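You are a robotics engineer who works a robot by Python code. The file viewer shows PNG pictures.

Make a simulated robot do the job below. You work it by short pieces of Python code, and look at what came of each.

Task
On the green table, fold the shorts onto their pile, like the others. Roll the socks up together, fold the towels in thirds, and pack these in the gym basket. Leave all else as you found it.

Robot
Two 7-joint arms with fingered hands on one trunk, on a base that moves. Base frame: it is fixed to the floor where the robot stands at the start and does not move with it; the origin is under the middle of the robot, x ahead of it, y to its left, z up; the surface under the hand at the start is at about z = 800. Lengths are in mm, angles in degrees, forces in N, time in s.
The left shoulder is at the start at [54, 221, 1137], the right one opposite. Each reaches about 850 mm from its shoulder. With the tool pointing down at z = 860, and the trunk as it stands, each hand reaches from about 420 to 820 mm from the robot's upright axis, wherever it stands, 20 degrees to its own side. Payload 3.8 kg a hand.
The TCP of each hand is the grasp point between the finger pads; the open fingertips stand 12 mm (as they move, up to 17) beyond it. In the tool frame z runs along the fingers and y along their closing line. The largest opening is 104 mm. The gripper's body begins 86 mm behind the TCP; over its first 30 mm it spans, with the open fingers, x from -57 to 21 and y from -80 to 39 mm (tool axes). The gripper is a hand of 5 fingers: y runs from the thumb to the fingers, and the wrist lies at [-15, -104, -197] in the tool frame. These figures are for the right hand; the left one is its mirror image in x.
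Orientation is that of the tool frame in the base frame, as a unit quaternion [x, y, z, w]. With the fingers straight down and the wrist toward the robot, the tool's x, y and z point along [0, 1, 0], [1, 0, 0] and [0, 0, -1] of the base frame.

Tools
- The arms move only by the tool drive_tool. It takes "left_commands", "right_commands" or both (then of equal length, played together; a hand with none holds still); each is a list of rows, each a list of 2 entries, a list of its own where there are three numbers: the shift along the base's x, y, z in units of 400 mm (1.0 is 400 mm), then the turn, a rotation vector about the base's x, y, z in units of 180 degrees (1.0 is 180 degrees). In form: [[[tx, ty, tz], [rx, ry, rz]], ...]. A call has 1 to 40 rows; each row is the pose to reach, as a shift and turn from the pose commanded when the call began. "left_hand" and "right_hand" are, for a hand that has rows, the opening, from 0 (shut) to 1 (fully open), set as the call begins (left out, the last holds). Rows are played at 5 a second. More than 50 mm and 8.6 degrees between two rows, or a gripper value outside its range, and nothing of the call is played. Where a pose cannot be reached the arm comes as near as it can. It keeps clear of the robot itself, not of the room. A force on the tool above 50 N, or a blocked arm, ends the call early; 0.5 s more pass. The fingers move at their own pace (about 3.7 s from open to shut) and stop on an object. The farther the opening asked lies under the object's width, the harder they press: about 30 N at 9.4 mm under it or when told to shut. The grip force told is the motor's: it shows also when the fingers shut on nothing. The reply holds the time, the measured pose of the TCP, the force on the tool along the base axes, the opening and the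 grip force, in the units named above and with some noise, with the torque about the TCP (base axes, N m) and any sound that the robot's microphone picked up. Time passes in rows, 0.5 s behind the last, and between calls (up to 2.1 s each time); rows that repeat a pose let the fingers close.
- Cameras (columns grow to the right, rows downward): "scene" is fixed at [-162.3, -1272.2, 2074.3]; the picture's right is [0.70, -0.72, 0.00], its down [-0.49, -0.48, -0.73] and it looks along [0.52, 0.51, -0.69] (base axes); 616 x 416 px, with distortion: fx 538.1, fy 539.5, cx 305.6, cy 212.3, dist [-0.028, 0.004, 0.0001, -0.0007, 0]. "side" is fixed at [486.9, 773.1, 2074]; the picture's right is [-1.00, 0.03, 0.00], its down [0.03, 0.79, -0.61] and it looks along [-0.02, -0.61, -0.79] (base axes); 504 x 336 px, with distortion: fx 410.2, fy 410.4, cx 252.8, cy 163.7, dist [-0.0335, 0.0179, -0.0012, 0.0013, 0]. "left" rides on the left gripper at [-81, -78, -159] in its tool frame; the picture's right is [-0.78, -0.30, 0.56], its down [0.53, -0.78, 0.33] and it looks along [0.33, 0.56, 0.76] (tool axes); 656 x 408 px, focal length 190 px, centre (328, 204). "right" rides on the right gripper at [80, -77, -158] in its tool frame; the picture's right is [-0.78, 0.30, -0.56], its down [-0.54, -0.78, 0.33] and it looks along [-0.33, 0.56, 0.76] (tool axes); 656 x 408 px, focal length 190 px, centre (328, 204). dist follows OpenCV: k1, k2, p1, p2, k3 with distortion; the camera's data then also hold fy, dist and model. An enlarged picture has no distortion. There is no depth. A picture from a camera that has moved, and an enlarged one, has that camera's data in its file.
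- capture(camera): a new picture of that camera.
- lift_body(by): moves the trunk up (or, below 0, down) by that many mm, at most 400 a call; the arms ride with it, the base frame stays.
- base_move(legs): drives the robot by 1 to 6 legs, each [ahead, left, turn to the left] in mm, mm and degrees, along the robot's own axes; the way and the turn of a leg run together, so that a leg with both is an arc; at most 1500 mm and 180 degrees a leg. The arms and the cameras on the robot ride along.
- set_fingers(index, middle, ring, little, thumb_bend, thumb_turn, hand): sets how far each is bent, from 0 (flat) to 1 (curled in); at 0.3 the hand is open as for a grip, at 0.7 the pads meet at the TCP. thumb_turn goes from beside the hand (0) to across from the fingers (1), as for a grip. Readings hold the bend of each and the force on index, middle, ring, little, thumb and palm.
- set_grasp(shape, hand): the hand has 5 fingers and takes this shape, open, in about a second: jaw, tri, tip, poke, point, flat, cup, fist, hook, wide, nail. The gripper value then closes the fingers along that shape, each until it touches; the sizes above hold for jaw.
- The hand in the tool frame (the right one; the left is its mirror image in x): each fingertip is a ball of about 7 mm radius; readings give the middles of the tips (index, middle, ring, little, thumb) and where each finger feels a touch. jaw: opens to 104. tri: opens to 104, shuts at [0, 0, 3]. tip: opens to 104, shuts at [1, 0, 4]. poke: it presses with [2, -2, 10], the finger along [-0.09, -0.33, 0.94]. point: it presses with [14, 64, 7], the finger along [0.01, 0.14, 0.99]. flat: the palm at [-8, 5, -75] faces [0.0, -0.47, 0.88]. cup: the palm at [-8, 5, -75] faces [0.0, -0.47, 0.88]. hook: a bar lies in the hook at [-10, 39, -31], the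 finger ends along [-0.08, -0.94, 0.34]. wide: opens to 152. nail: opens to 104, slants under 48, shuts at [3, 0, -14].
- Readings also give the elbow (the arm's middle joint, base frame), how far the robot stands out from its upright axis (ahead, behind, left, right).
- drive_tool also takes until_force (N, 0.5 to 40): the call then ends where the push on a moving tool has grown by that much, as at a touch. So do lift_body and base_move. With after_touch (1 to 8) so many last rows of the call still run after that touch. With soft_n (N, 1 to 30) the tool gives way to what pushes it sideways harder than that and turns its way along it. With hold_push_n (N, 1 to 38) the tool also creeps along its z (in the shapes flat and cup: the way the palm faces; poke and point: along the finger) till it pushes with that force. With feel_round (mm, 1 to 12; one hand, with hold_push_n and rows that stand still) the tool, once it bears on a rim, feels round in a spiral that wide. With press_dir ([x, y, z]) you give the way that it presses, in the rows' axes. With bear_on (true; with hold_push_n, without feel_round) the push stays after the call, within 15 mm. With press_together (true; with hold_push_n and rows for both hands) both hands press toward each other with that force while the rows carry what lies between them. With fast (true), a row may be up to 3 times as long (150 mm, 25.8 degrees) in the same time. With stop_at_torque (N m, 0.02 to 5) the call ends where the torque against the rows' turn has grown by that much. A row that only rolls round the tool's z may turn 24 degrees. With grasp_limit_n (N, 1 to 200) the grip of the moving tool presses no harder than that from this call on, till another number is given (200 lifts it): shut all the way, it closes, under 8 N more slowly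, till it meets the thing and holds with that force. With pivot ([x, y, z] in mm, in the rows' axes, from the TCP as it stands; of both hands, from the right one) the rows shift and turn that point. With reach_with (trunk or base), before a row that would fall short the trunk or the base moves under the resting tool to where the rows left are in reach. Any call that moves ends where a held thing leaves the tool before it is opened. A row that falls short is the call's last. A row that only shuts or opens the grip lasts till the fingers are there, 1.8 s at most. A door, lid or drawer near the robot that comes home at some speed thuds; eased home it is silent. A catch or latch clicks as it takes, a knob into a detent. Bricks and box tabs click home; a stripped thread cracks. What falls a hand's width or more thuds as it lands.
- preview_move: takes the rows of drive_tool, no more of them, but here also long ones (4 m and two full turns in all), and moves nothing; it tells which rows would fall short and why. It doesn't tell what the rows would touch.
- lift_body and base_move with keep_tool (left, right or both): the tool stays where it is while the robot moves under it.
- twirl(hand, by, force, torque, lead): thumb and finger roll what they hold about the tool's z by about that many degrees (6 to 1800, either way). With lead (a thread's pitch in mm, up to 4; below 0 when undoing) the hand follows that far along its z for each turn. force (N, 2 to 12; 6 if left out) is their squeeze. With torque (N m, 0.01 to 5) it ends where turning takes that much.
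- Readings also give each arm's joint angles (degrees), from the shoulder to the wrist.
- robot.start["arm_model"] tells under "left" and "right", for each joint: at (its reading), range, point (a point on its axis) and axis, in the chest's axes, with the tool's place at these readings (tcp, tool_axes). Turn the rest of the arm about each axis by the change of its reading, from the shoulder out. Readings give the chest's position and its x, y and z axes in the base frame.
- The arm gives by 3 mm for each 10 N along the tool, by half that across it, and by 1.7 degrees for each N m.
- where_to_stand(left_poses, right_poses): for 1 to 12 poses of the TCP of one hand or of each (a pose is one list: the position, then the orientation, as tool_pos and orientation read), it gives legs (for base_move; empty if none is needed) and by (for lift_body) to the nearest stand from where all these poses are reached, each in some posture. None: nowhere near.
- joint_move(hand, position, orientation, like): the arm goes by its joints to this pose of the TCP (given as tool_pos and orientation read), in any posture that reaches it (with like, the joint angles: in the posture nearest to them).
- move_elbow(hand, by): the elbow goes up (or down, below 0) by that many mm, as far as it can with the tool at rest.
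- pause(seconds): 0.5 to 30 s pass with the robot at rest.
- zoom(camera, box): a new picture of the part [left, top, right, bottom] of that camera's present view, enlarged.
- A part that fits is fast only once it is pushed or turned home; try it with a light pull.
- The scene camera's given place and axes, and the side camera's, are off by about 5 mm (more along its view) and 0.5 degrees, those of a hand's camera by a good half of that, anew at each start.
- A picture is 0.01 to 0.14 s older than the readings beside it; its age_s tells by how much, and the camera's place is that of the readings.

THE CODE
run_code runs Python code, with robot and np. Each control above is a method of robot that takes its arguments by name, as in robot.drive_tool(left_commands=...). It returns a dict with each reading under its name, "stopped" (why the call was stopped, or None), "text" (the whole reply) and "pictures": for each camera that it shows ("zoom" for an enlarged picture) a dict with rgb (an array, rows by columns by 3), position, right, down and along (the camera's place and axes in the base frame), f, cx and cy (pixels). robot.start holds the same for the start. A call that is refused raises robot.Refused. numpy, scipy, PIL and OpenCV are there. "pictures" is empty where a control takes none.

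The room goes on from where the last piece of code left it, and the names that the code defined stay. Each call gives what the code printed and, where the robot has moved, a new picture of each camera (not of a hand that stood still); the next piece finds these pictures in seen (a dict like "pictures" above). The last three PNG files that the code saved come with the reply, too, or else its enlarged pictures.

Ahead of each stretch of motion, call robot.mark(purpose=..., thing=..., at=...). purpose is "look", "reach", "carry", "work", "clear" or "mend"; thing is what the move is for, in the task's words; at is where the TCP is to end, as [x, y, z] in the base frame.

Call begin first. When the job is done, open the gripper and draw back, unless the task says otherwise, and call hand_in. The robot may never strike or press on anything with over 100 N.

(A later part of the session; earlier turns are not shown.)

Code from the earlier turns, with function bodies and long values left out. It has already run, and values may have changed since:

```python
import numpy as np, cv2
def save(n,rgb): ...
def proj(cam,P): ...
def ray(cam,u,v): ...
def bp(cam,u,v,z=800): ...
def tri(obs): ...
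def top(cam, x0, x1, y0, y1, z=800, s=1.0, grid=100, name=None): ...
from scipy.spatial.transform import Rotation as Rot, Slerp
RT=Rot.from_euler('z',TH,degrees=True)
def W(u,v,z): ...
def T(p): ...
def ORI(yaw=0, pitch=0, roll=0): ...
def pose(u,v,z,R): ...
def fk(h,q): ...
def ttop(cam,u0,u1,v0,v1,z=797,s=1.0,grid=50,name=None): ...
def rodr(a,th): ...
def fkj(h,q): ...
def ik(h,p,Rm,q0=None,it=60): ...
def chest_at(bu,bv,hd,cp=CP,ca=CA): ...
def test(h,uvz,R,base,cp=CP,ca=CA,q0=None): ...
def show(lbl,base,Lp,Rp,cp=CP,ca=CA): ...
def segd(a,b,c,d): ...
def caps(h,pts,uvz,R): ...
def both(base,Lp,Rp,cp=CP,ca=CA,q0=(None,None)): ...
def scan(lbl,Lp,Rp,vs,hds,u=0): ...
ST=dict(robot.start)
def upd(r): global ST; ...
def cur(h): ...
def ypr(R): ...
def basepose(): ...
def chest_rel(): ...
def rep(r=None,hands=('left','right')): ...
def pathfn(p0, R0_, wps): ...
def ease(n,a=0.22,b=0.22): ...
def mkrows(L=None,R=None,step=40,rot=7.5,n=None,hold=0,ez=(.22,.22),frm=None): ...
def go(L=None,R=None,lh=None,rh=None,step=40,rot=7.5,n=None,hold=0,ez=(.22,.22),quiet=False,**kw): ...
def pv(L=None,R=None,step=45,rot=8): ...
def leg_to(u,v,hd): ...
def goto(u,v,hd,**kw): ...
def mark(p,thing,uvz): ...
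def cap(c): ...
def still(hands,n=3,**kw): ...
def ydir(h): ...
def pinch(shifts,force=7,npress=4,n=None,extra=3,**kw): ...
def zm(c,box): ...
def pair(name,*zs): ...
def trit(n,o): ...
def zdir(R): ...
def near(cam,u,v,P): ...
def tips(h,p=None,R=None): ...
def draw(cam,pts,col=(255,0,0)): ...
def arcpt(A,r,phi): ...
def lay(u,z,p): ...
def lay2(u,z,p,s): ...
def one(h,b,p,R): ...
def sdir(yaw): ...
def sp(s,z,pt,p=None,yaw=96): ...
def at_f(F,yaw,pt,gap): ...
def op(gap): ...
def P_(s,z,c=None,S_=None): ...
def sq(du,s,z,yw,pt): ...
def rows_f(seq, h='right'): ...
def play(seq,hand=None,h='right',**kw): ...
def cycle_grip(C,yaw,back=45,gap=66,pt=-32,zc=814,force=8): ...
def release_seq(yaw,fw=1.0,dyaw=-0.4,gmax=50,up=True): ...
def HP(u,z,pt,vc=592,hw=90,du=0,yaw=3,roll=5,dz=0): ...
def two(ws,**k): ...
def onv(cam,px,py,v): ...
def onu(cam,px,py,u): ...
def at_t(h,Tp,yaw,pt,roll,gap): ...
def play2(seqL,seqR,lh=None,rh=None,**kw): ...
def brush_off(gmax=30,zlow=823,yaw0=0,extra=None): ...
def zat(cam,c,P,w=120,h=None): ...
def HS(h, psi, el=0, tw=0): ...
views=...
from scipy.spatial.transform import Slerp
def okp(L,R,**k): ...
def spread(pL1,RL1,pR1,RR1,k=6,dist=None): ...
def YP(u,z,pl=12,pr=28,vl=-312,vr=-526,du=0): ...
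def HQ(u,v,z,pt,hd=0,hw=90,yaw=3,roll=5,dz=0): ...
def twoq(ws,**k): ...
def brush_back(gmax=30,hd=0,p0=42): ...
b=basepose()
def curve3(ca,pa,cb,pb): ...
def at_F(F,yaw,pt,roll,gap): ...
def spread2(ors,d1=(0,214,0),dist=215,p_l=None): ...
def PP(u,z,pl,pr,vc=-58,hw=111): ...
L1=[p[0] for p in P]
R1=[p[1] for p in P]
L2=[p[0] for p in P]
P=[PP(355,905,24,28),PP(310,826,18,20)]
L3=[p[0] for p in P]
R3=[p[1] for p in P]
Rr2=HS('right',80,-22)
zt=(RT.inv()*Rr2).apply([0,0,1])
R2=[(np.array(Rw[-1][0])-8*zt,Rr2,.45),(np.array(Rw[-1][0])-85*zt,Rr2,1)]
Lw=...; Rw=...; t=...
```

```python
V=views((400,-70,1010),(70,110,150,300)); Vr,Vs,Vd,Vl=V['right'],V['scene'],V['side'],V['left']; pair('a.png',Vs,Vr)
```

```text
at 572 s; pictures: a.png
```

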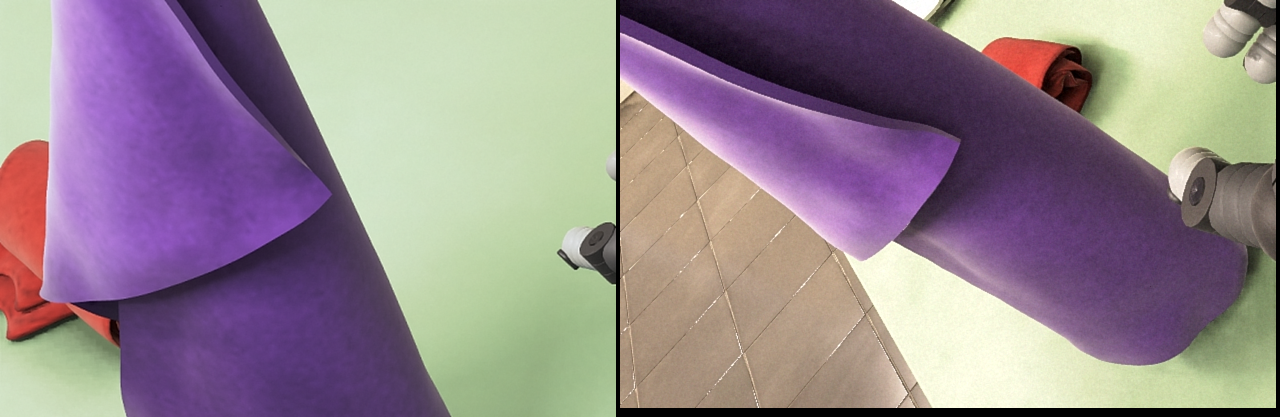

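```python
c=trit('c',[(Vs,331,194),(Vr,340,141)])
print('lower'); curve3(Vs,[(300,220),(260,244),(200,274),(130,297),(45,298)],Vr,[(340,141),(332,170),(305,205),(280,240),(245,260)])
print('short'); curve3(Vs,[(300,162),(265,122),(225,75),(185,20)],Vr,[(340,141),(310,128),(240,115),(150,85),(70,52),(0,22)])
print('body sil'); 
for s in [(345,190),(370,240),(310,110)]: print([onu(Vs,*s,u) for u in (420,440,460)])
print(Vr['position'],T(Vr['position'])); print(np.round(proj(Vr,W(*tips('right')[4]))),np.round(proj(Vs,W(*tips('right')[4]))))
for s in [(330,30),(430,100)]: print([onv(Vr,*s,v) for v in (-40,-10,20)])
```

```text
c [ 416.6  -58.2 1010. ] [array([ -5. , -15.9]), array([ 9.6, 13.9])]
lower
(300, 220) [ 386.1  -83.8 1024.6] 3.6
(260, 244) [ 379.8  -60.9 1006.6] 6.9
(200, 274) [370.7 -26.3 980.6] 9.8
(130, 297) [360.7  14.5 952.6] 8.8
(45, 298) [343.1  47.7 940.4] 0.0
short
(300, 162) [ 416.8  -42.  1009.6] 0.2
(265, 122) [ 409.   -37.9 1032.3] 0.0
(225, 75) [ 400.1  -34.  1058.9] 0.1
(185, 20) [ 393.5  -28.1 1086. ] 0.0
body sil
[array([ 420. ,  -63.6, 1004.8]), array([440. , -29.8, 974.3]), array([460. ,   4.1, 943.8])]
[array([420. , -72.4, 984. ]), array([440. , -38.7, 952.9]), array([460. ,  -5.1, 921.8])]
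[array([ 420. ,  -53.5, 1039.3]), array([ 440. ,  -19.3, 1009.7]), array([460. ,  14.9, 980.2])]
[ 462.9 -245.7 1170. ] [ 437.7 -288.2 1170. ]
[559. 188.] [568. 213.]
[array([ 446.8,  -40. , 1041.2]), array([ 447.9,  -10. , 1025.7]), array([ 449.1,   20. , 1010.1])]
[array([451.2, -40. , 984.3]), array([452.8, -10. , 961.8]), array([454.5,  20. , 939.4])]
at 572 s; pictures: none, as the robot has not moved
```

```python
ds=np.array([10,29]); dr=np.array([14,-18])
c=trit('c',[(Vs,*(np.array([331,194])-ds)),(Vr,*(np.array([340,141])-dr))])
trit('c (scene corrected only)',[(Vs,*(np.array([331,194])-ds)),(Vr,340,141)])
print('lower'); lo=curve3(Vs,[tuple(np.array(p)-ds) for p in [(300,220),(260,244),(200,274),(130,297)]],Vr,[tuple(np.array(p)-dr) for p in [(340,141),(332,170),(305,205),(280,240),(245,260)]])
print('short'); sh=curve3(Vs,[tuple(np.array(p)-ds) for p in [(300,162),(265,122),(225,75)]],Vr,[tuple(np.array(p)-dr) for p in [(340,141),(310,128),(240,115),(150,85),(70,52),(0,22)]])
# body axis from the two right-hand silhouettes
for s in [(345,190),(370,240),(310,110)]: print([onu(Vs,*(np.array(s)-ds),u) for u in (430,445,460)])
sd=cap('side'); zz=zat('side',sd,(400,-20,1000),110,110); save('a.png',zz['rgb'])
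```

```text
c [ 411.9  -64.9 1022.1] [array([0.4, 1.7]), array([-1.3, -1.8])]
c (scene corrected only) [ 418.1  -54.2 1014.1] [array([-0.6, -1.3]), array([0.6, 0.9])]
lower
(np.int64(290), np.int64(191)) [ 403.7  -51.9 1008.7] 0.0
(np.int64(250), np.int64(215)) [392.1 -38.2 996.9] 0.1
(np.int64(190), np.int64(245)) [375.9 -16.4 980.7] 0.0
(np.int64(120), np.int64(268)) [368.7  30.2 948.6] 0.1
short
(np.int64(290), np.int64(133)) [ 405.9  -59.2 1039.5] 0.3
(np.int64(255), np.int64(93)) [ 397.9  -56.  1062.7] 0.4
(np.int64(215), np.int64(46)) [ 391.7  -47.5 1084.1] 0.2
[array([ 430. ,  -44.9, 1003.3]), array([445. , -19.4, 980.7]), array([460. ,   6. , 958.1])]
[array([430. , -53.7, 982.4]), array([445. , -28.4, 959.4]), array([460. ,  -3.1, 936.4])]
[array([ 430. ,  -34.6, 1037.9]), array([ 445. ,   -9. , 1016.1]), array([460. ,  16.7, 994.2])]
at 572 s; pictures: a.png
```

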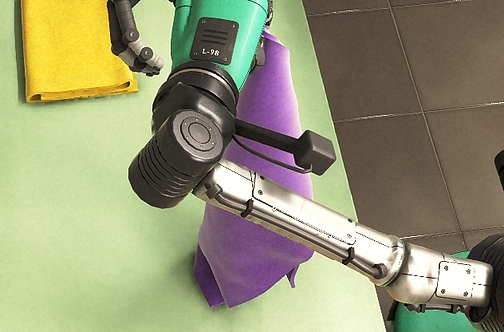

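```python
Rn=HS('right',126,-28); zt=(RT.inv()*Rn).apply([0,0,1]); tg=np.array([405.5,-51.5,1020.5])
Rw=[(tg-52*zt,Rn)]
t=okp(None,Rw+[(tg,Rn)]); print(t,both(b,cur('left'),(tg,Rn)))
if 'every row' in t:
    mark('reach','purple towel',tg)
    go(None,Rw,rh=op(23),step=20,hold=1)
    V=views((420,-70,1020),(60,110,130,300)); Vr,Vs,Vd,Vl=V['right'],V['scene'],V['side'],V['left']; pair('a.png',Vs,Vr)
    print([np.round(proj(Vr,W(*t))) for t in tips('right')[[0,4]]],[np.round(proj(Vs,W(*t))) for t in tips('right')[[0,4]]])
```

```text
every row is in reach (10, 43, 133)
right [ 432.4  -89.1 1045. ] ypr [35.5 -0.6 61.8] F [0.  0.4 0.1] gap 22.4 gf 0.0 ff [0.0, 0.0, 0.0, 0.0, 0.0, 0.1] q [ 82  41 -68  77 134 -60   6] elb [ 164. -446. 1088.]
t 573.8 base [-116.9  -55.1    0. ] chest [  10.9    1.8 1149.8] snd []
[array([356., 100.]), array([327., 246.])] [array([363., 113.]), array([346., 195.])]
at 574 s; pictures: scene, right, side, a.png
```

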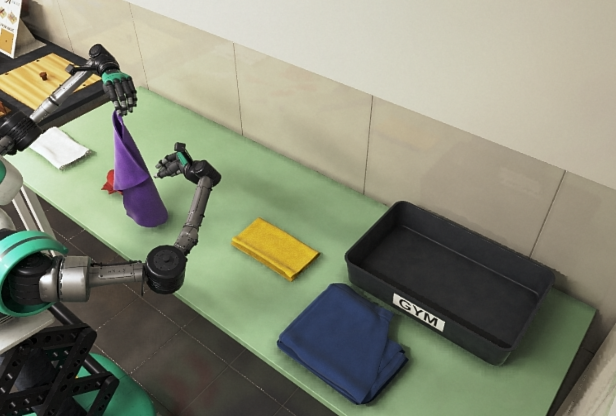

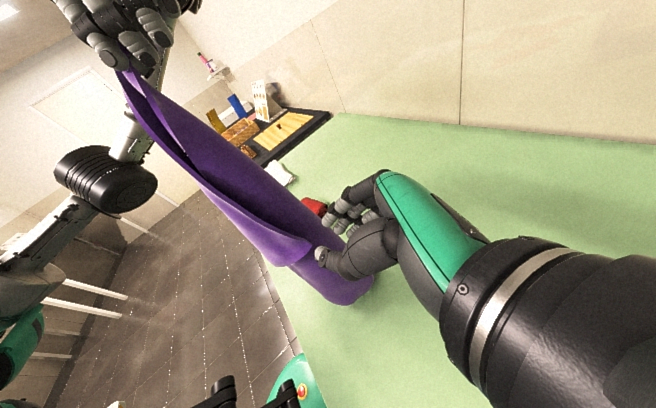

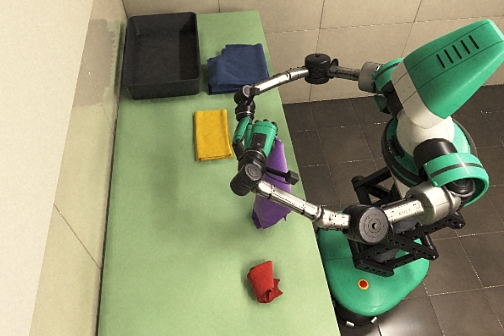

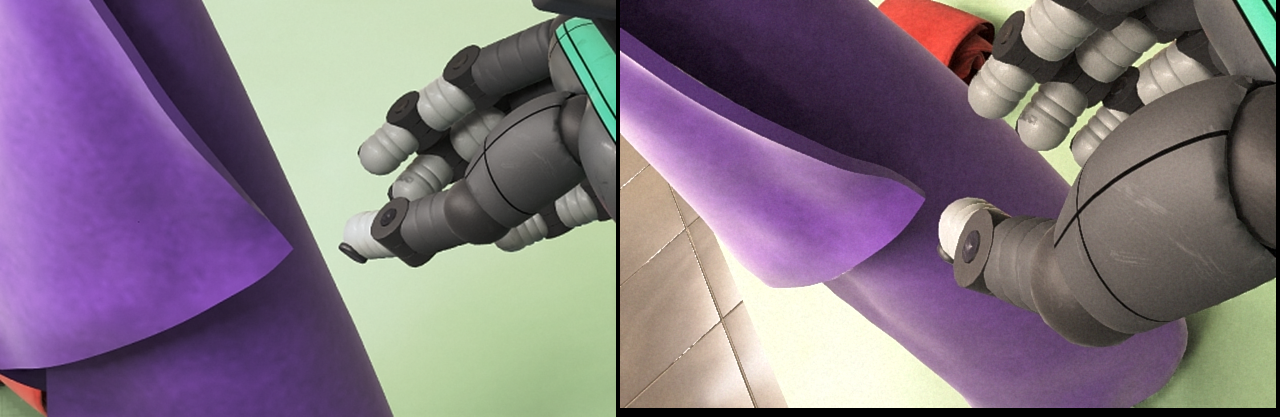

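```python
ds=np.array([378-363+362-346,155-113+233-195])/2; dr=np.array([375-356+345-327,95-100+226-246])/2; print(ds,dr)
c=trit('c',[(Vs,*(np.array([293,247])-ds)),(Vr,*(np.array([305,196])-dr))])
p,R=cur('right'); Rt=RT.inv()*R; print('tool',np.round(Rt.inv().apply(c-p),1))
lo=curve3(Vs,[tuple(np.array(q)-ds) for q in [(262,282),(215,310),(150,342)]],Vr,[tuple(np.array(q)-dr) for q in [(305,196),(290,225),(250,260),(210,282),(160,288)]])
sh=curve3(Vs,[tuple(np.array(q)-ds) for q in [(262,215),(220,170),(180,115)]],Vr,[tuple(np.array(q)-dr) for q in [(305,196),(270,175),(200,160),(130,132),(60,92),(0,50)]])
print(np.round(Rt.inv().apply(np.array(lo)-p),1),np.round(Rt.inv().apply(np.array(sh)-p),1))
```

```text
[15.5 40. ] [ 18.5 -12.5]
c [ 410.9  -62.  1023.1] [array([-0.2, -0.1]), array([-0.2, -0.1])]
tool [-2.9 -1.3 40.8]
(np.float64(246.5), np.float64(242.0)) [ 399.   -57.6 1013.5] 0.0
(np.float64(199.5), np.float64(270.0)) [ 382.3  -52.8 1009.7] 0.1
(np.float64(134.5), np.float64(302.0)) [365.5 -36.  998. ] 0.1
(np.float64(246.5), np.float64(175.0)) [ 405.9  -56.7 1037.4] 0.2
(np.float64(204.5), np.float64(130.0)) [ 396.   -55.6 1061.7] 0.1
(np.float64(164.5), np.float64(75.0)) [ 389.6  -51.7 1086.3] 0.2
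[[ -6.5  -8.3  54.7]
 [ -3.3 -19.   68.6]
 [ -2.6 -22.6  94.8]] [[ 13.   -2.4  40.4]
 [ 37.6  -9.8  34.8]
 [ 62.6 -12.8  29.4]]
at 574 s; pictures: none, as the robot has not moved
```

```python
p,R=cur('right'); tg=p+(RT.inv()*R).apply([8,-6.5,52])
mark('reach','purple towel',tg)
go(None,[(p+(RT.inv()*R).apply([6,-3,30]),R),(tg,R)],step=16,quiet=True)
r=still(['right'],6,right_hand=0.0,grasp_limit_n=12); rep(r,['right']); print(ST['right_fingertips'])
V=views((405,-55,1025),(60,110,130,300)); Vr,Vs,Vd,Vl=V['right'],V['scene'],V['side'],V['left']; pair('a.png',Vs,Vr)
```

```text
right [ 397.3  -52.5 1027.8] ypr [35.5 -0.6 61.8] F [0.3 0.7 0.4] gap 0.0 gf 11.8 ff [0.1, 0.0, 0.0, 0.0, 0.1, 0.0] q [ 79  43 -69  88 130 -52  11] elb [ 155. -454. 1078.]
t 578.4 base [-116.9  -55.1    0. ] chest [  11.1    2.  1149.8] snd []
[[4.6, 5.5, 5.3], [-11.0, 3.5, 3.5], [-27.0, 0.5, -0.5], [-43.2, 1.7, -11.5], [-1.4, -8.9, 3.8]]
at 578 s; pictures: scene, right, side, a.png
```

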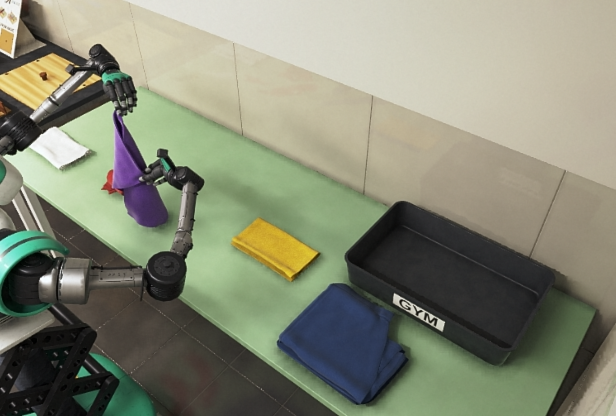

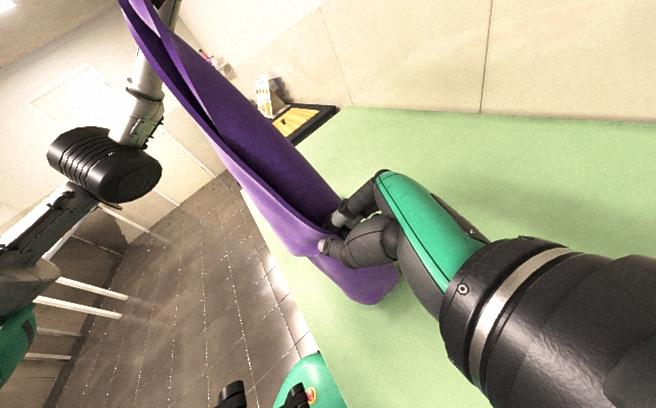

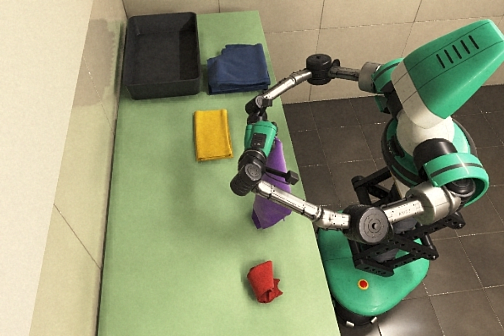

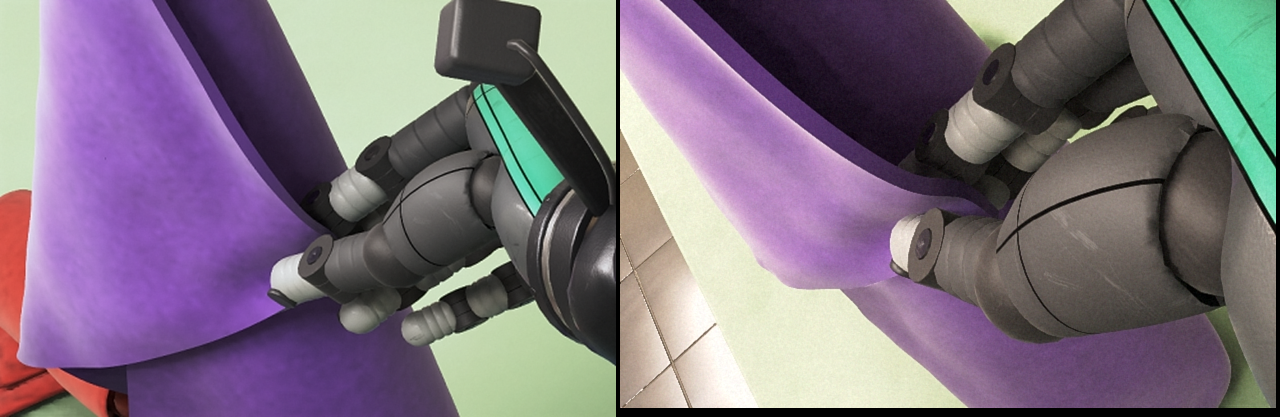

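```python
def spreadR(pL1,RL1,pR1,RR1,k=8,dist=212):
    pl,Rl=cur('left'); pr,Rr=cur('right'); d0=pr-pl; d1=np.array(pR1,float)-pL1
    sl=Slerp([0,1],Rot.concatenate([Rl,RL1])); sr=Slerp([0,1],Rot.concatenate([Rr,RR1])); L=[];R=[]
    om=np.arccos(d0@d1/np.linalg.norm(d0)/np.linalg.norm(d1))
    for i in range(1,k+1):
        t=i/k; l=pl+(np.array(pL1)-pl)*t; d=(np.sin((1-t)*om)*d0+np.sin(t*om)*d1)/np.sin(om)
        if i<k: d*=min(1,dist/np.linalg.norm(d))
        L.append((l,sl(t),t)); R.append((l+d,sr(t),t))
    return L,R
L,R=spreadR((315,52,1240),ORI(-5,8,-8),(315,-168,1240),ORI(5,8,12))
print([both(b,l[:2],r_[:2]) for l,r_ in zip(L,R)])
t=okp(L,R,step=26,rot=6.5); print(t)
if 'every row' in t:
    mark('work','purple towel',R[-1][0])
    go(L,R,step=26,rot=6.5,hold=1,ez=(.2,.3)); print(ST['left_fingertips'],ST['right_fingertips'])
    V=views((320,-55,1020),(230,170,400,400)); pair('a.png',V['scene'],V['side']); pair('b.png',V['right'],V['left'])
```

```text
[(21, 45, 148), (29, 39, 160), (35, 33, 165), (39, 28, 168), (35, 25, 171), (30, 24, 172), (28, 25, 130), (23, 25, 81)]
every row is in reach
left [ 314.8   51.7 1239.8] ypr [-5.2  8.2 -7.9] F [-0.3  0.7 -0.4] gap 0.0 gf 11.7 ff [0.1, 0.1, 0.0, 0.0, 0.0, 0.1] q [128  51 -70 117  89 -92  66] elb [ 107.  379. 1254.]
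right [ 315.2 -167.9 1239.3] ypr [ 5.4  8.1 12.2] F [ 0.   0.5 -0.4] gap 0.0 gf 12.4 ff [0.0, 0.0, 0.1, 0.0, 0.0, 0.0] q [126  55 -70 118  90 -89  66] elb [  94. -499. 1244.]
t 583.3 base [-116.9  -55.1    0. ] chest [  10.5    2.  1150.4] snd []
[[-6.0, 4.7, 4.7], [11.0, -1.0, 3.7], [27.8, 0.1, -0.3], [42.3, 1.3, -11.9], [1.3, -5.2, 3.1]] [[4.6, 5.5, 5.3], [-11.0, 3.5, 3.5], [-27.0, 0.5, -0.5], [-43.2, 1.7, -11.5], [-2.3, -9.1, 3.3]]
at 584 s; pictures: scene, right, left, side, a.png, b.png
```

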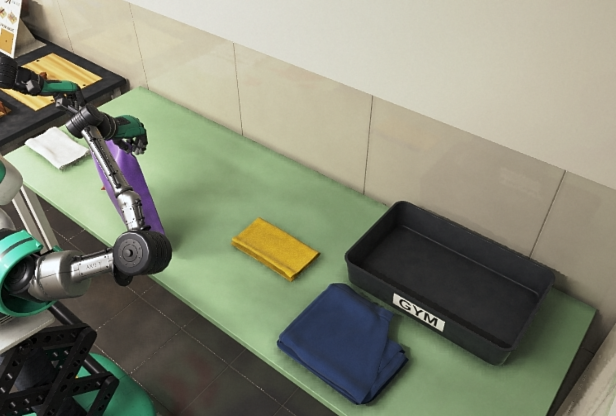

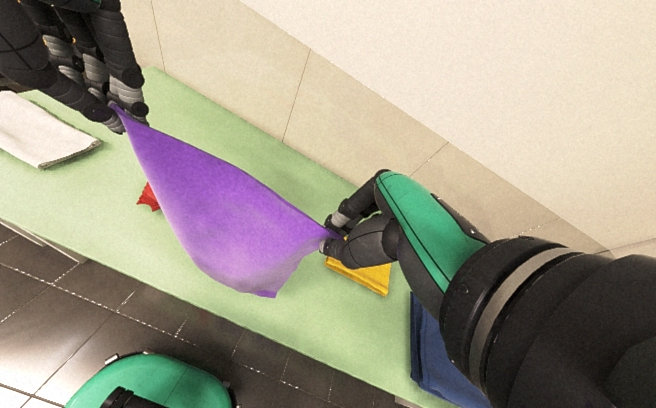

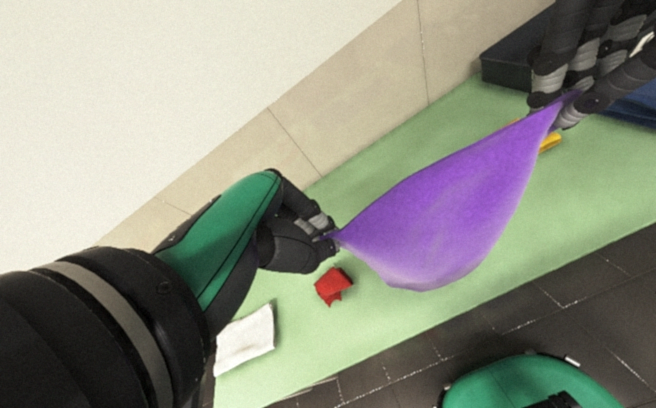

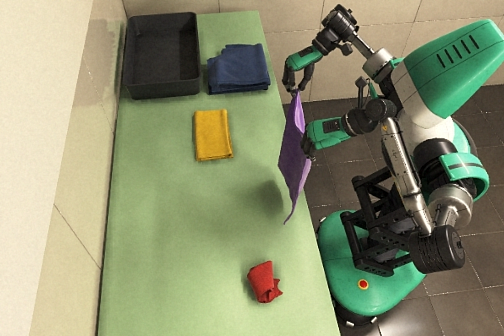

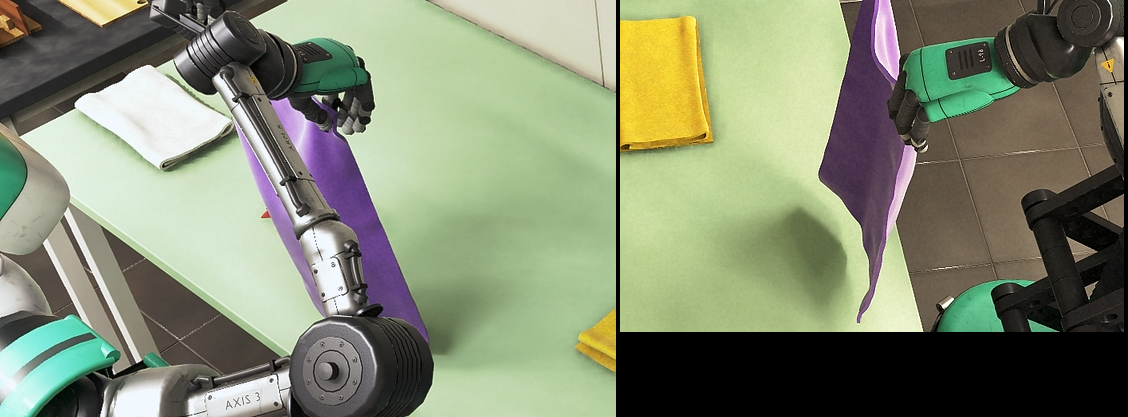

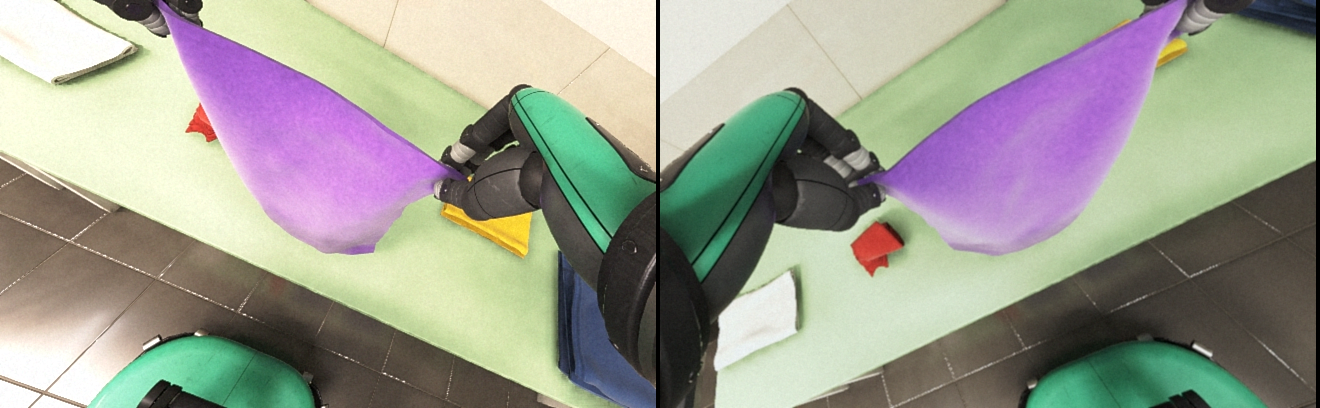

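```python
def PP(u,z,pt,vc=-58,hw=112.5,du=0): return (np.array([u+du,vc+hw,z],float),ORI(-5,pt,-8)),(np.array([u-du,vc-hw,z],float),ORI(5,pt,12))
P=[PP(290,1233,5,du=5),PP(272,1212,3,du=10),PP(330,1189,4,du=8),PP(400,1162,7,du=4),PP(465,1100,8)]; L1=[p[0] for p in P]; R1=[p[1] for p in P]
t=okp(L1,R1,step=20); print(t)
if 'every row' in t:
    mark('work','purple towel',R1[-1][0])
    go(L1,R1,step=20,ez=(.25,.15))
    V=views((390,-58,860),(200,130,260,260)); pair('a.png',V['scene'],V['side']); pair('b.png',V['right'],V['left'])
```

```text
every row is in reach
left [ 464.5   54.  1099.9] ypr [-4.9  8.2 -8.2] F [-0.3  0.4 -0.5] gap 0.0 gf 12.3 ff [0.0, 0.1, 0.1, 0.0, 0.0, 0.1] q [110  47 -83 104  69 -71  59] elb [ 148.  363. 1194.]
right [ 464.9 -170.6 1100.6] ypr [ 4.8  8.  11.8] F [-0.   0.7 -0.1] gap 0.0 gf 11.8 ff [0.0, 0.0, 0.0, 0.0, 0.1, 0.1] q [109  50 -82 104  71 -68  58] elb [ 138. -480. 1189.]
t 591.5 base [-116.9  -55.1    0. ] chest [  10.9    2.1 1150. ] snd []
at 592 s; pictures: scene, right, left, side, a.png, b.png
```

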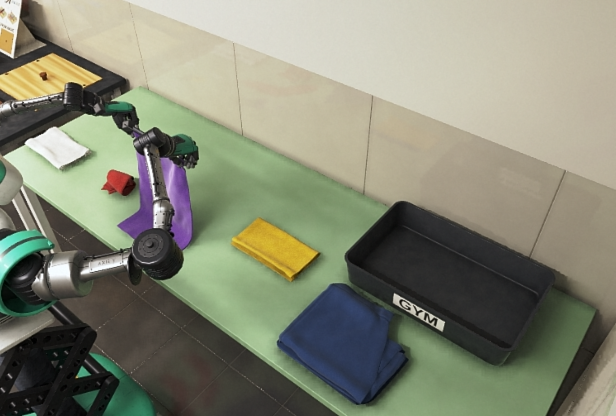

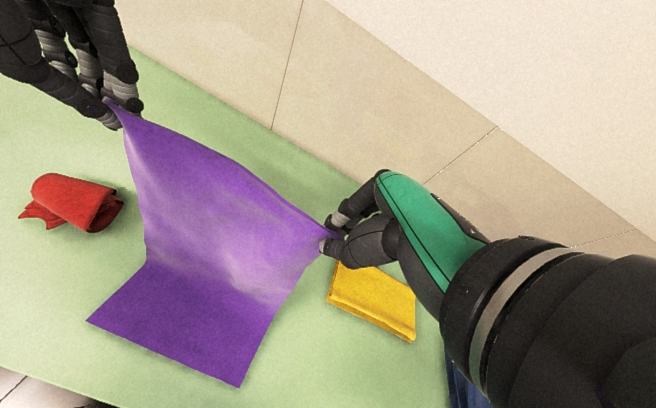

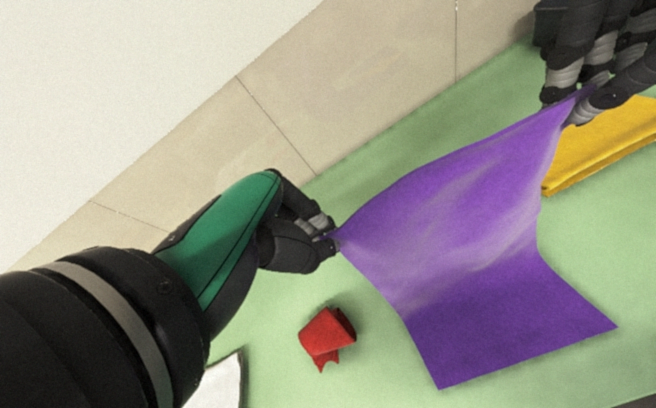

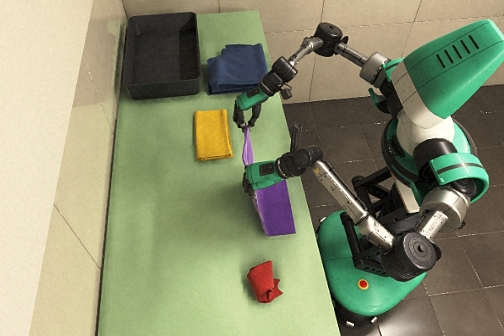

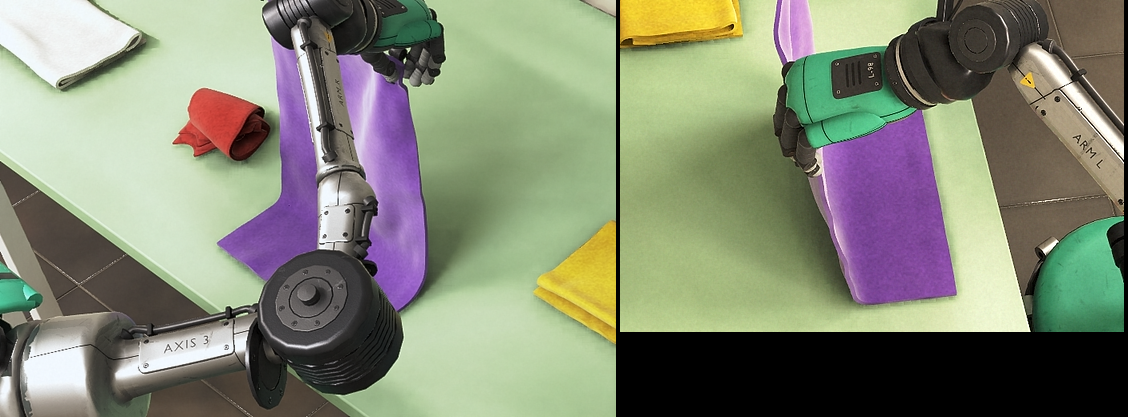

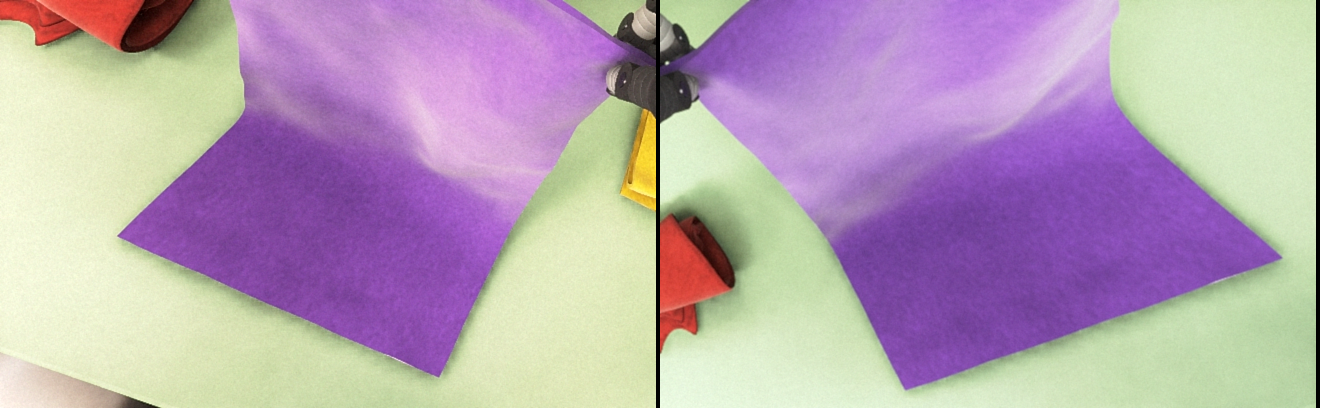

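```python
Vr,Vs,Vd,Vl=V['right'],V['scene'],V['side'],V['left']
print([T(bp(Vr,*p,803)) for p in ((117,236),(440,377))],[T(bp(Vl,*p,803)) for p in ((245,390),(622,258))],T(bp(Vd,338,294,803)))
P=[PP(565,1005,14),PP(635,920,22),PP(668,826,27)]; L1=[p[0] for p in P]; R1=[p[1] for p in P]
t=okp(L1,R1,step=24); print(t,np.round(test('left',*L1[-1],b)[0]),np.round(test('right',*R1[-1],b)[0]))
if 'every row' in t:
    mark('work','purple towel',R1[-1][0])
    go(L1,R1,step=24,ez=(.15,.25))
    V=views((500,-58,810),(200,130,400,400)); pair('a.png',V['scene'],V['side'])
    t1=ttop(V['side'],280,720,-240,120,803,1.2); t2=ttop(V['scene'],280,720,-240,120,803,1.2); pair('b.png',t1,t2)
```

```text
[array([329.4,  58.4, 803. ]), array([ 323.2, -197. ,  803. ])] [array([313.5,  67.9, 803. ]), array([ 309.5, -188.5,  803. ])] [321.   66.2 803. ]
every row is in reach [ 61.  12. -43.  51.  14. -29.  37.] [ 66.  18. -57.  51.  21. -25.  49.]
left [667.9  54.8 825.9] ypr [-5.2 26.7 -8.2] F [-0.5  0.   0.2] gap 0.0 gf 11.7 ff [0.1, 0.0, 0.0, 0.0, 0.0, 0.0] q [ 78  19 -87  47  20 -22  75] elb [ 202.  234. 1047.]
right [ 667.6 -170.4  825.6] ypr [ 5.  26.9 12.2] F [-0.3  0.5 -0.2] gap 0.0 gf 12.1 ff [0.0, 0.0, 0.0, 0.0, 0.1, 0.1] q [ 76  20 -84  47  22 -19  73] elb [ 197. -348. 1042.]
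t 596.3 base [-116.9  -55.1    0. ] chest [  10.5    2.1 1150.9] snd []
at 596 s; pictures: scene, right, left, side, a.png, b.png
```

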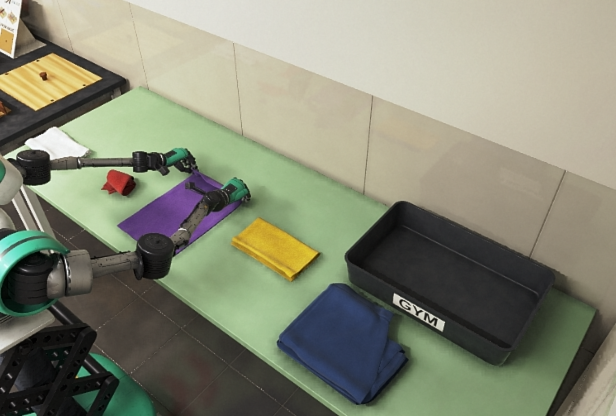

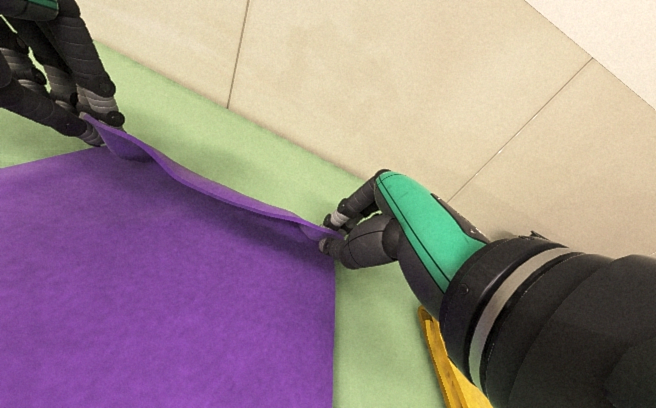

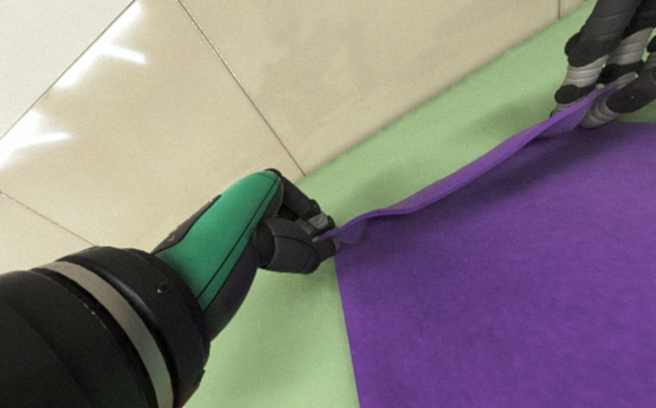

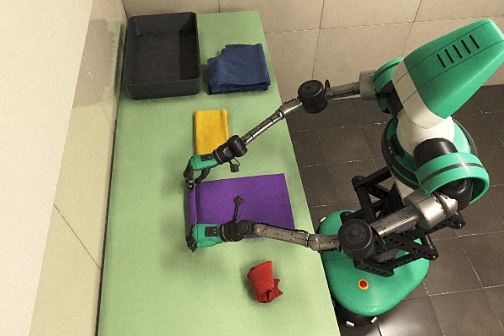

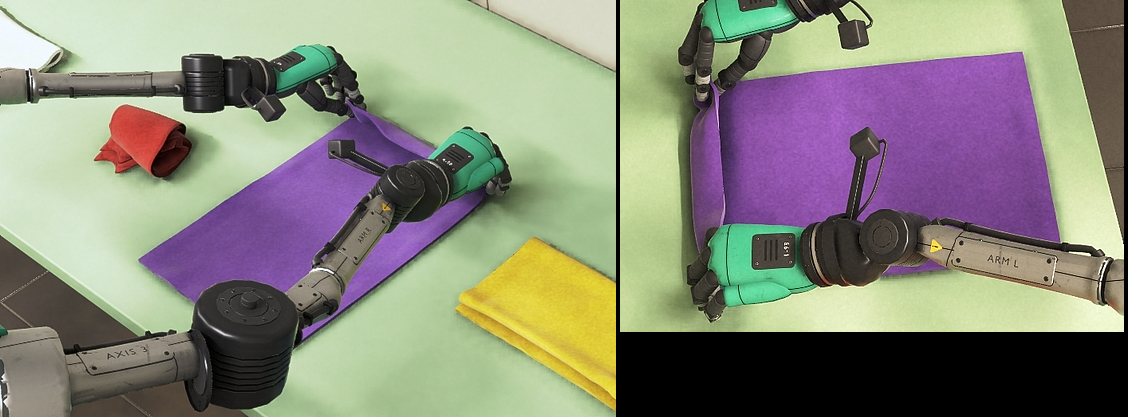

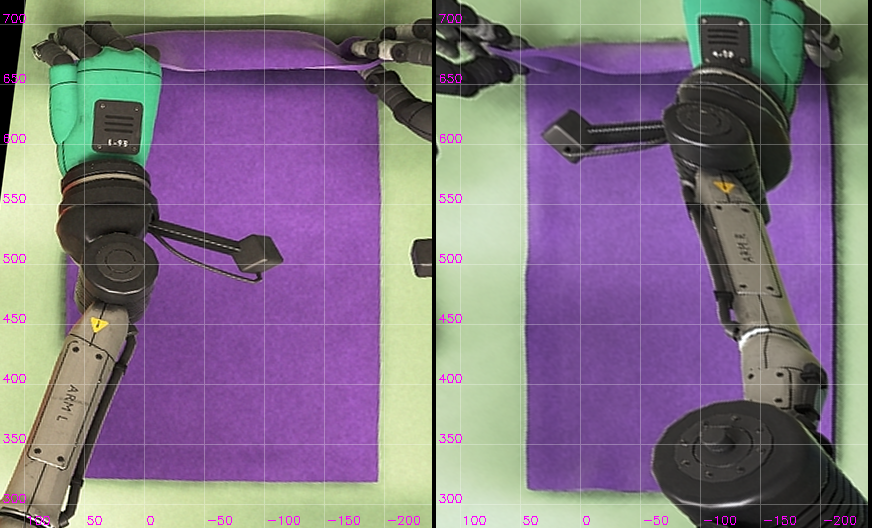

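```python
pl,Rl=cur('left'); pr,Rr=cur('right')
mark('clear','purple towel',pr+[10,0,50])
Lw=[(pl+[12,0,7],ORI(-5,31,-8),.5),(pl+[14,0,50],ORI(-5,30,-8),1)]; Rw=[(pr+[12,0,7],ORI(5,31,12),.5),(pr+[14,0,50],ORI(5,30,12),1)]
t=okp(Lw,Rw); print(t)
if 'every row' in t:
    go(Lw,Rw,lh=op(47),rh=op(47),n=10,ez=(0,0),quiet=True)
    L,R=twoq([(570,-62,885,14,0),(454,-64,850,1,-.5)])
    t=okp(L,R); print(t)
    mark('reach','purple towel',R[-1][0])
    if 'every row' in t: go(L,R,step=34,rot=6.5)
cl=cap('left'); cr=cap('right'); sd=cap('side')
t1=ttop(cl,290,750,-240,120,803,1.1); t2=ttop(cr,290,750,-240,120,803,1.1); t3=ttop(zat('side',sd,(500,-60,803),150,100),290,750,-240,120,803,1.1); pair('b.png',t1,t2,t3)
```

```text
every row is in reach
every row is in reach
left [454.6  26.  850.4] ypr [-3.6  1.1 -4.7] F [-0.1  0.6  0. ] gap 46.0 gf 0.1 ff [0.0, 0.0, 0.1, 0.1, 0.1, 0.1] q [ 87  41 -93 101  45 -61  71] elb [ 169.  336. 1097.]
right [ 453.9 -154.4  851. ] ypr [2.5 1.1 4.8] F [ 0.   0.4 -0.1] gap 46.4 gf 0.0 ff [0.1, 0.0, 0.0, 0.0, 0.1, 0.1] q [ 87  44 -92 103  46 -60  70] elb [ 159. -455. 1098.]
t 601.1 base [-116.9  -55.1    0. ] chest [  10.6    1.9 1150.9] snd []
at 601 s; pictures: scene, right, left, side, b.png
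```

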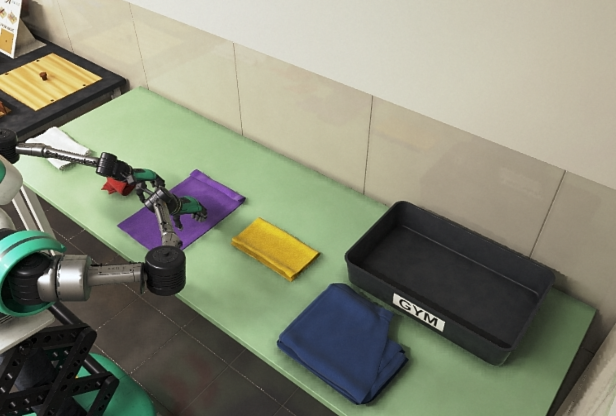

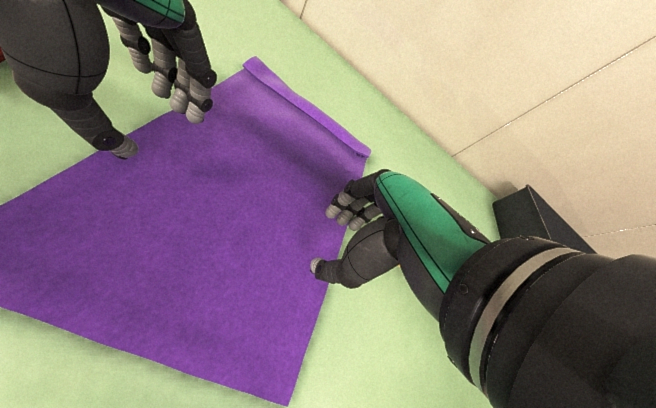

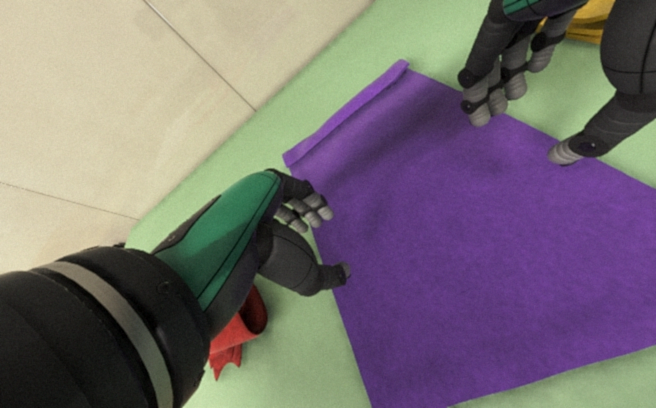

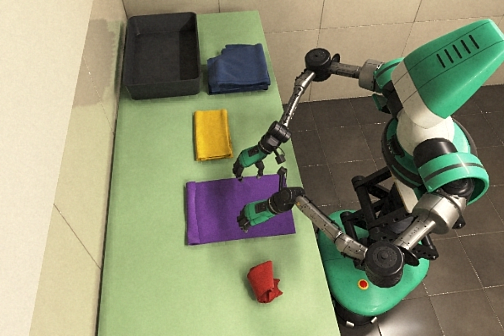

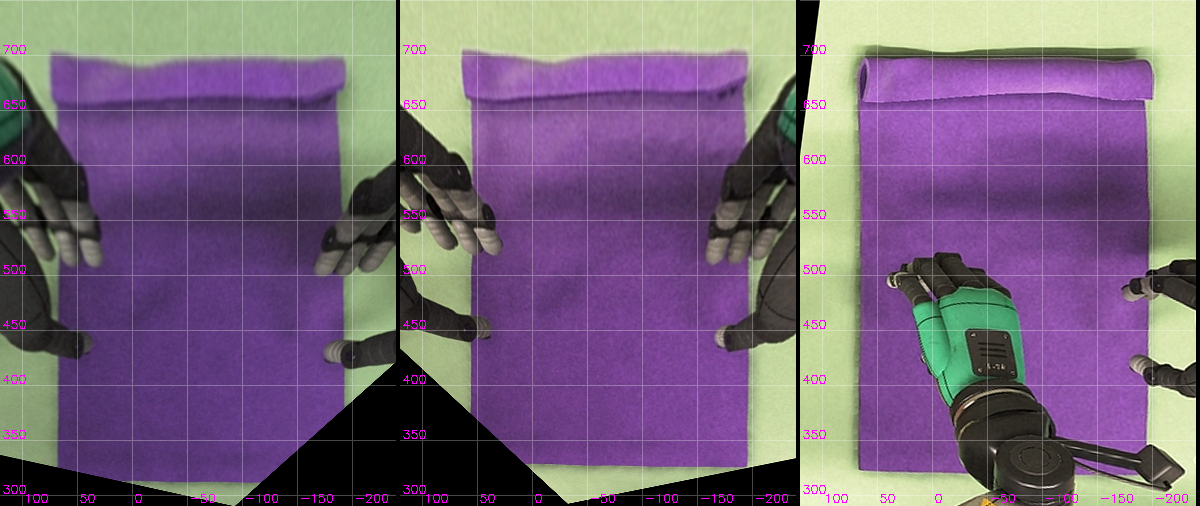

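```python
L,R=twoq([(456,-65,818,1,-.5)],dz=0.5)
mark('work','purple towel',R[-1][0])
go(L,R,step=14,quiet=True)
pinch({'left':[0,0,0],'right':[0,0,0]},force=7,npress=4,extra=3,grasp_limit_n=18); print(ST['left_fingertips'],ST['right_fingertips'])
sd=cap('side'); z2=zat('side',sd,(456,-65,810),110); sc=cap('scene'); z1=zat('scene',sc,(456,-65,810),130); pair('c.png',z1,z2)
```

```text
left [456.5  24.  811.9] ypr [-3.7  1.  -5.1] F [-0.6  1.8  7.5] gap 46.4 gf 0.0 ff [0.0, 0.0, 0.0, 0.0, 0.0, 0.1] q [ 83  39 -94  98  41 -57  72] elb [ 170.  328. 1078.]
right [ 455.1 -153.8  813.2] ypr [2.5 0.9 5.1] F [-0.1 -0.4  7.9] gap 46.4 gf 0.0 ff [0.0, 0.0, 0.0, 0.0, 0.0, 0.0] q [ 82  42 -93  99  42 -56  72] elb [ 160. -449. 1079.]
t 603.6 base [-116.9  -55.1    0. ] chest [   9.     2.1 1150.9] snd []
left [456.6  22.6 812.6] ypr [-3.7  1.1 -5.2] F [-0.3  0.   6.9] gap 0.0 gf 18.0 ff [0.0, 0.0, 0.0, 0.0, 0.0, 0.0] q [ 82  39 -94  98  41 -57  72] elb [ 170.  328. 1077.]
right [ 454.8 -153.   814.2] ypr [2.6 1.1 5.2] F [0.  1.1 7. ] gap 0.0 gf 17.2 ff [0.0, 0.0, 0.0, 0.0, 0.1, 0.0] q [ 82  42 -93  99  42 -57  72] elb [ 158. -449. 1079.]
t 608.1 base [-116.9  -55.1    0. ] chest [   9.1    2.  1150.8] snd []
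[[-5.4, 4.3, 5.4], [12.0, 2.4, 3.8], [27.5, -0.2, 0.1], [42.5, 1.8, -11.7], [-0.3, -11.4, 3.6]] [[11.9, 1.3, 4.1], [-11.1, 3.0, 3.6], [-27.1, 0.3, 0.1], [-41.7, 1.1, -11.9], [1.6, -12.2, 3.8]]
at 608 s; pictures: scene, right, left, side, c.png
```

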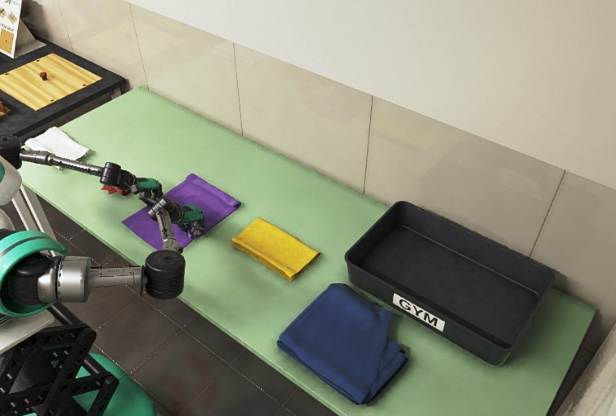

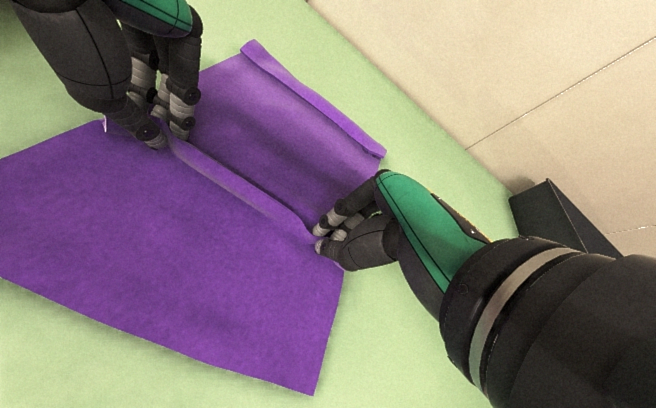

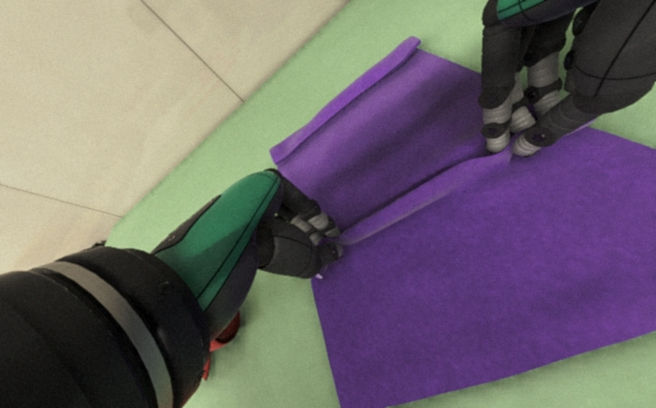

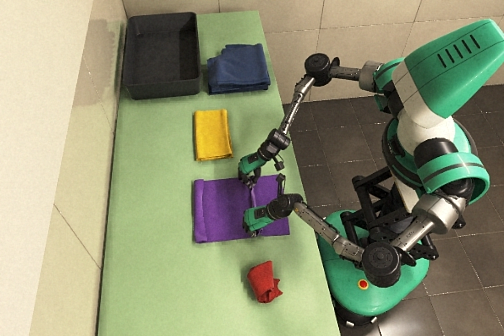

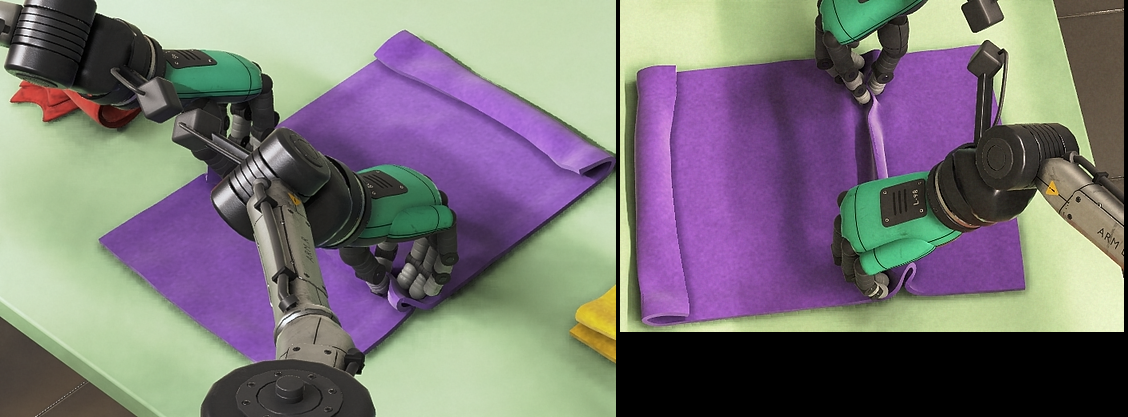

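```python
L,R=twoq([(452,-65,865,1,0),(435,-65,975,2,0),(420,-65,1092,2,0)],hw=88.5)
L2,R2=twoq([(490,-65,1045,2,0),(580,-65,933,3,0),(530,-65,895,11,0),(448,-65,828,42,0)])
t=okp(L+L2,R+R2); print(t)
if 'every row' in t:
    mark('work','purple towel',R[-1][0])
    go(L,R,step=30,hold=1,ez=(.2,.35)); print(ST['left_fingertips'],ST['right_fingertips'])
    V=views((425,-65,940),(170,130,330,330)); pair('a.png',V['scene'],V['side']); pair('b.png',V['right'],V['left'])
```

```text
every row is in reach
left [ 420.2   25.2 1087.2] ypr [-2.9  1.9 -4.7] F [-0.3  0.1 -0.4] gap 0.0 gf 18.5 ff [0.0, 0.0, 0.1, 0.0, 0.0, 0.1] q [106  42 -77 108  69 -84  64] elb [ 166.  342. 1185.]
right [ 420.1 -153.6 1087.5] ypr [2.9 1.7 4.8] F [-0.   1.7 -0.5] gap 0.0 gf 18.3 ff [0.1, 0.0, 0.0, 0.1, 0.1, 0.0] q [107  46 -77 109  70 -83  62] elb [ 153. -463. 1186.]
t 611.3 base [-116.9  -55.1    0. ] chest [  10.4    2.  1151. ] snd []
[[-5.4, 4.3, 5.4], [12.0, 2.4, 3.8], [27.5, -0.2, 0.1], [42.5, 1.8, -11.7], [-0.3, -11.4, 3.6]] [[11.7, 1.8, 3.5], [-11.1, 3.0, 3.6], [-27.9, -0.2, 1.3], [-41.7, 1.1, -11.9], [1.2, -10.7, 4.3]]
at 612 s; pictures: scene, right, left, side, a.png, b.png
```

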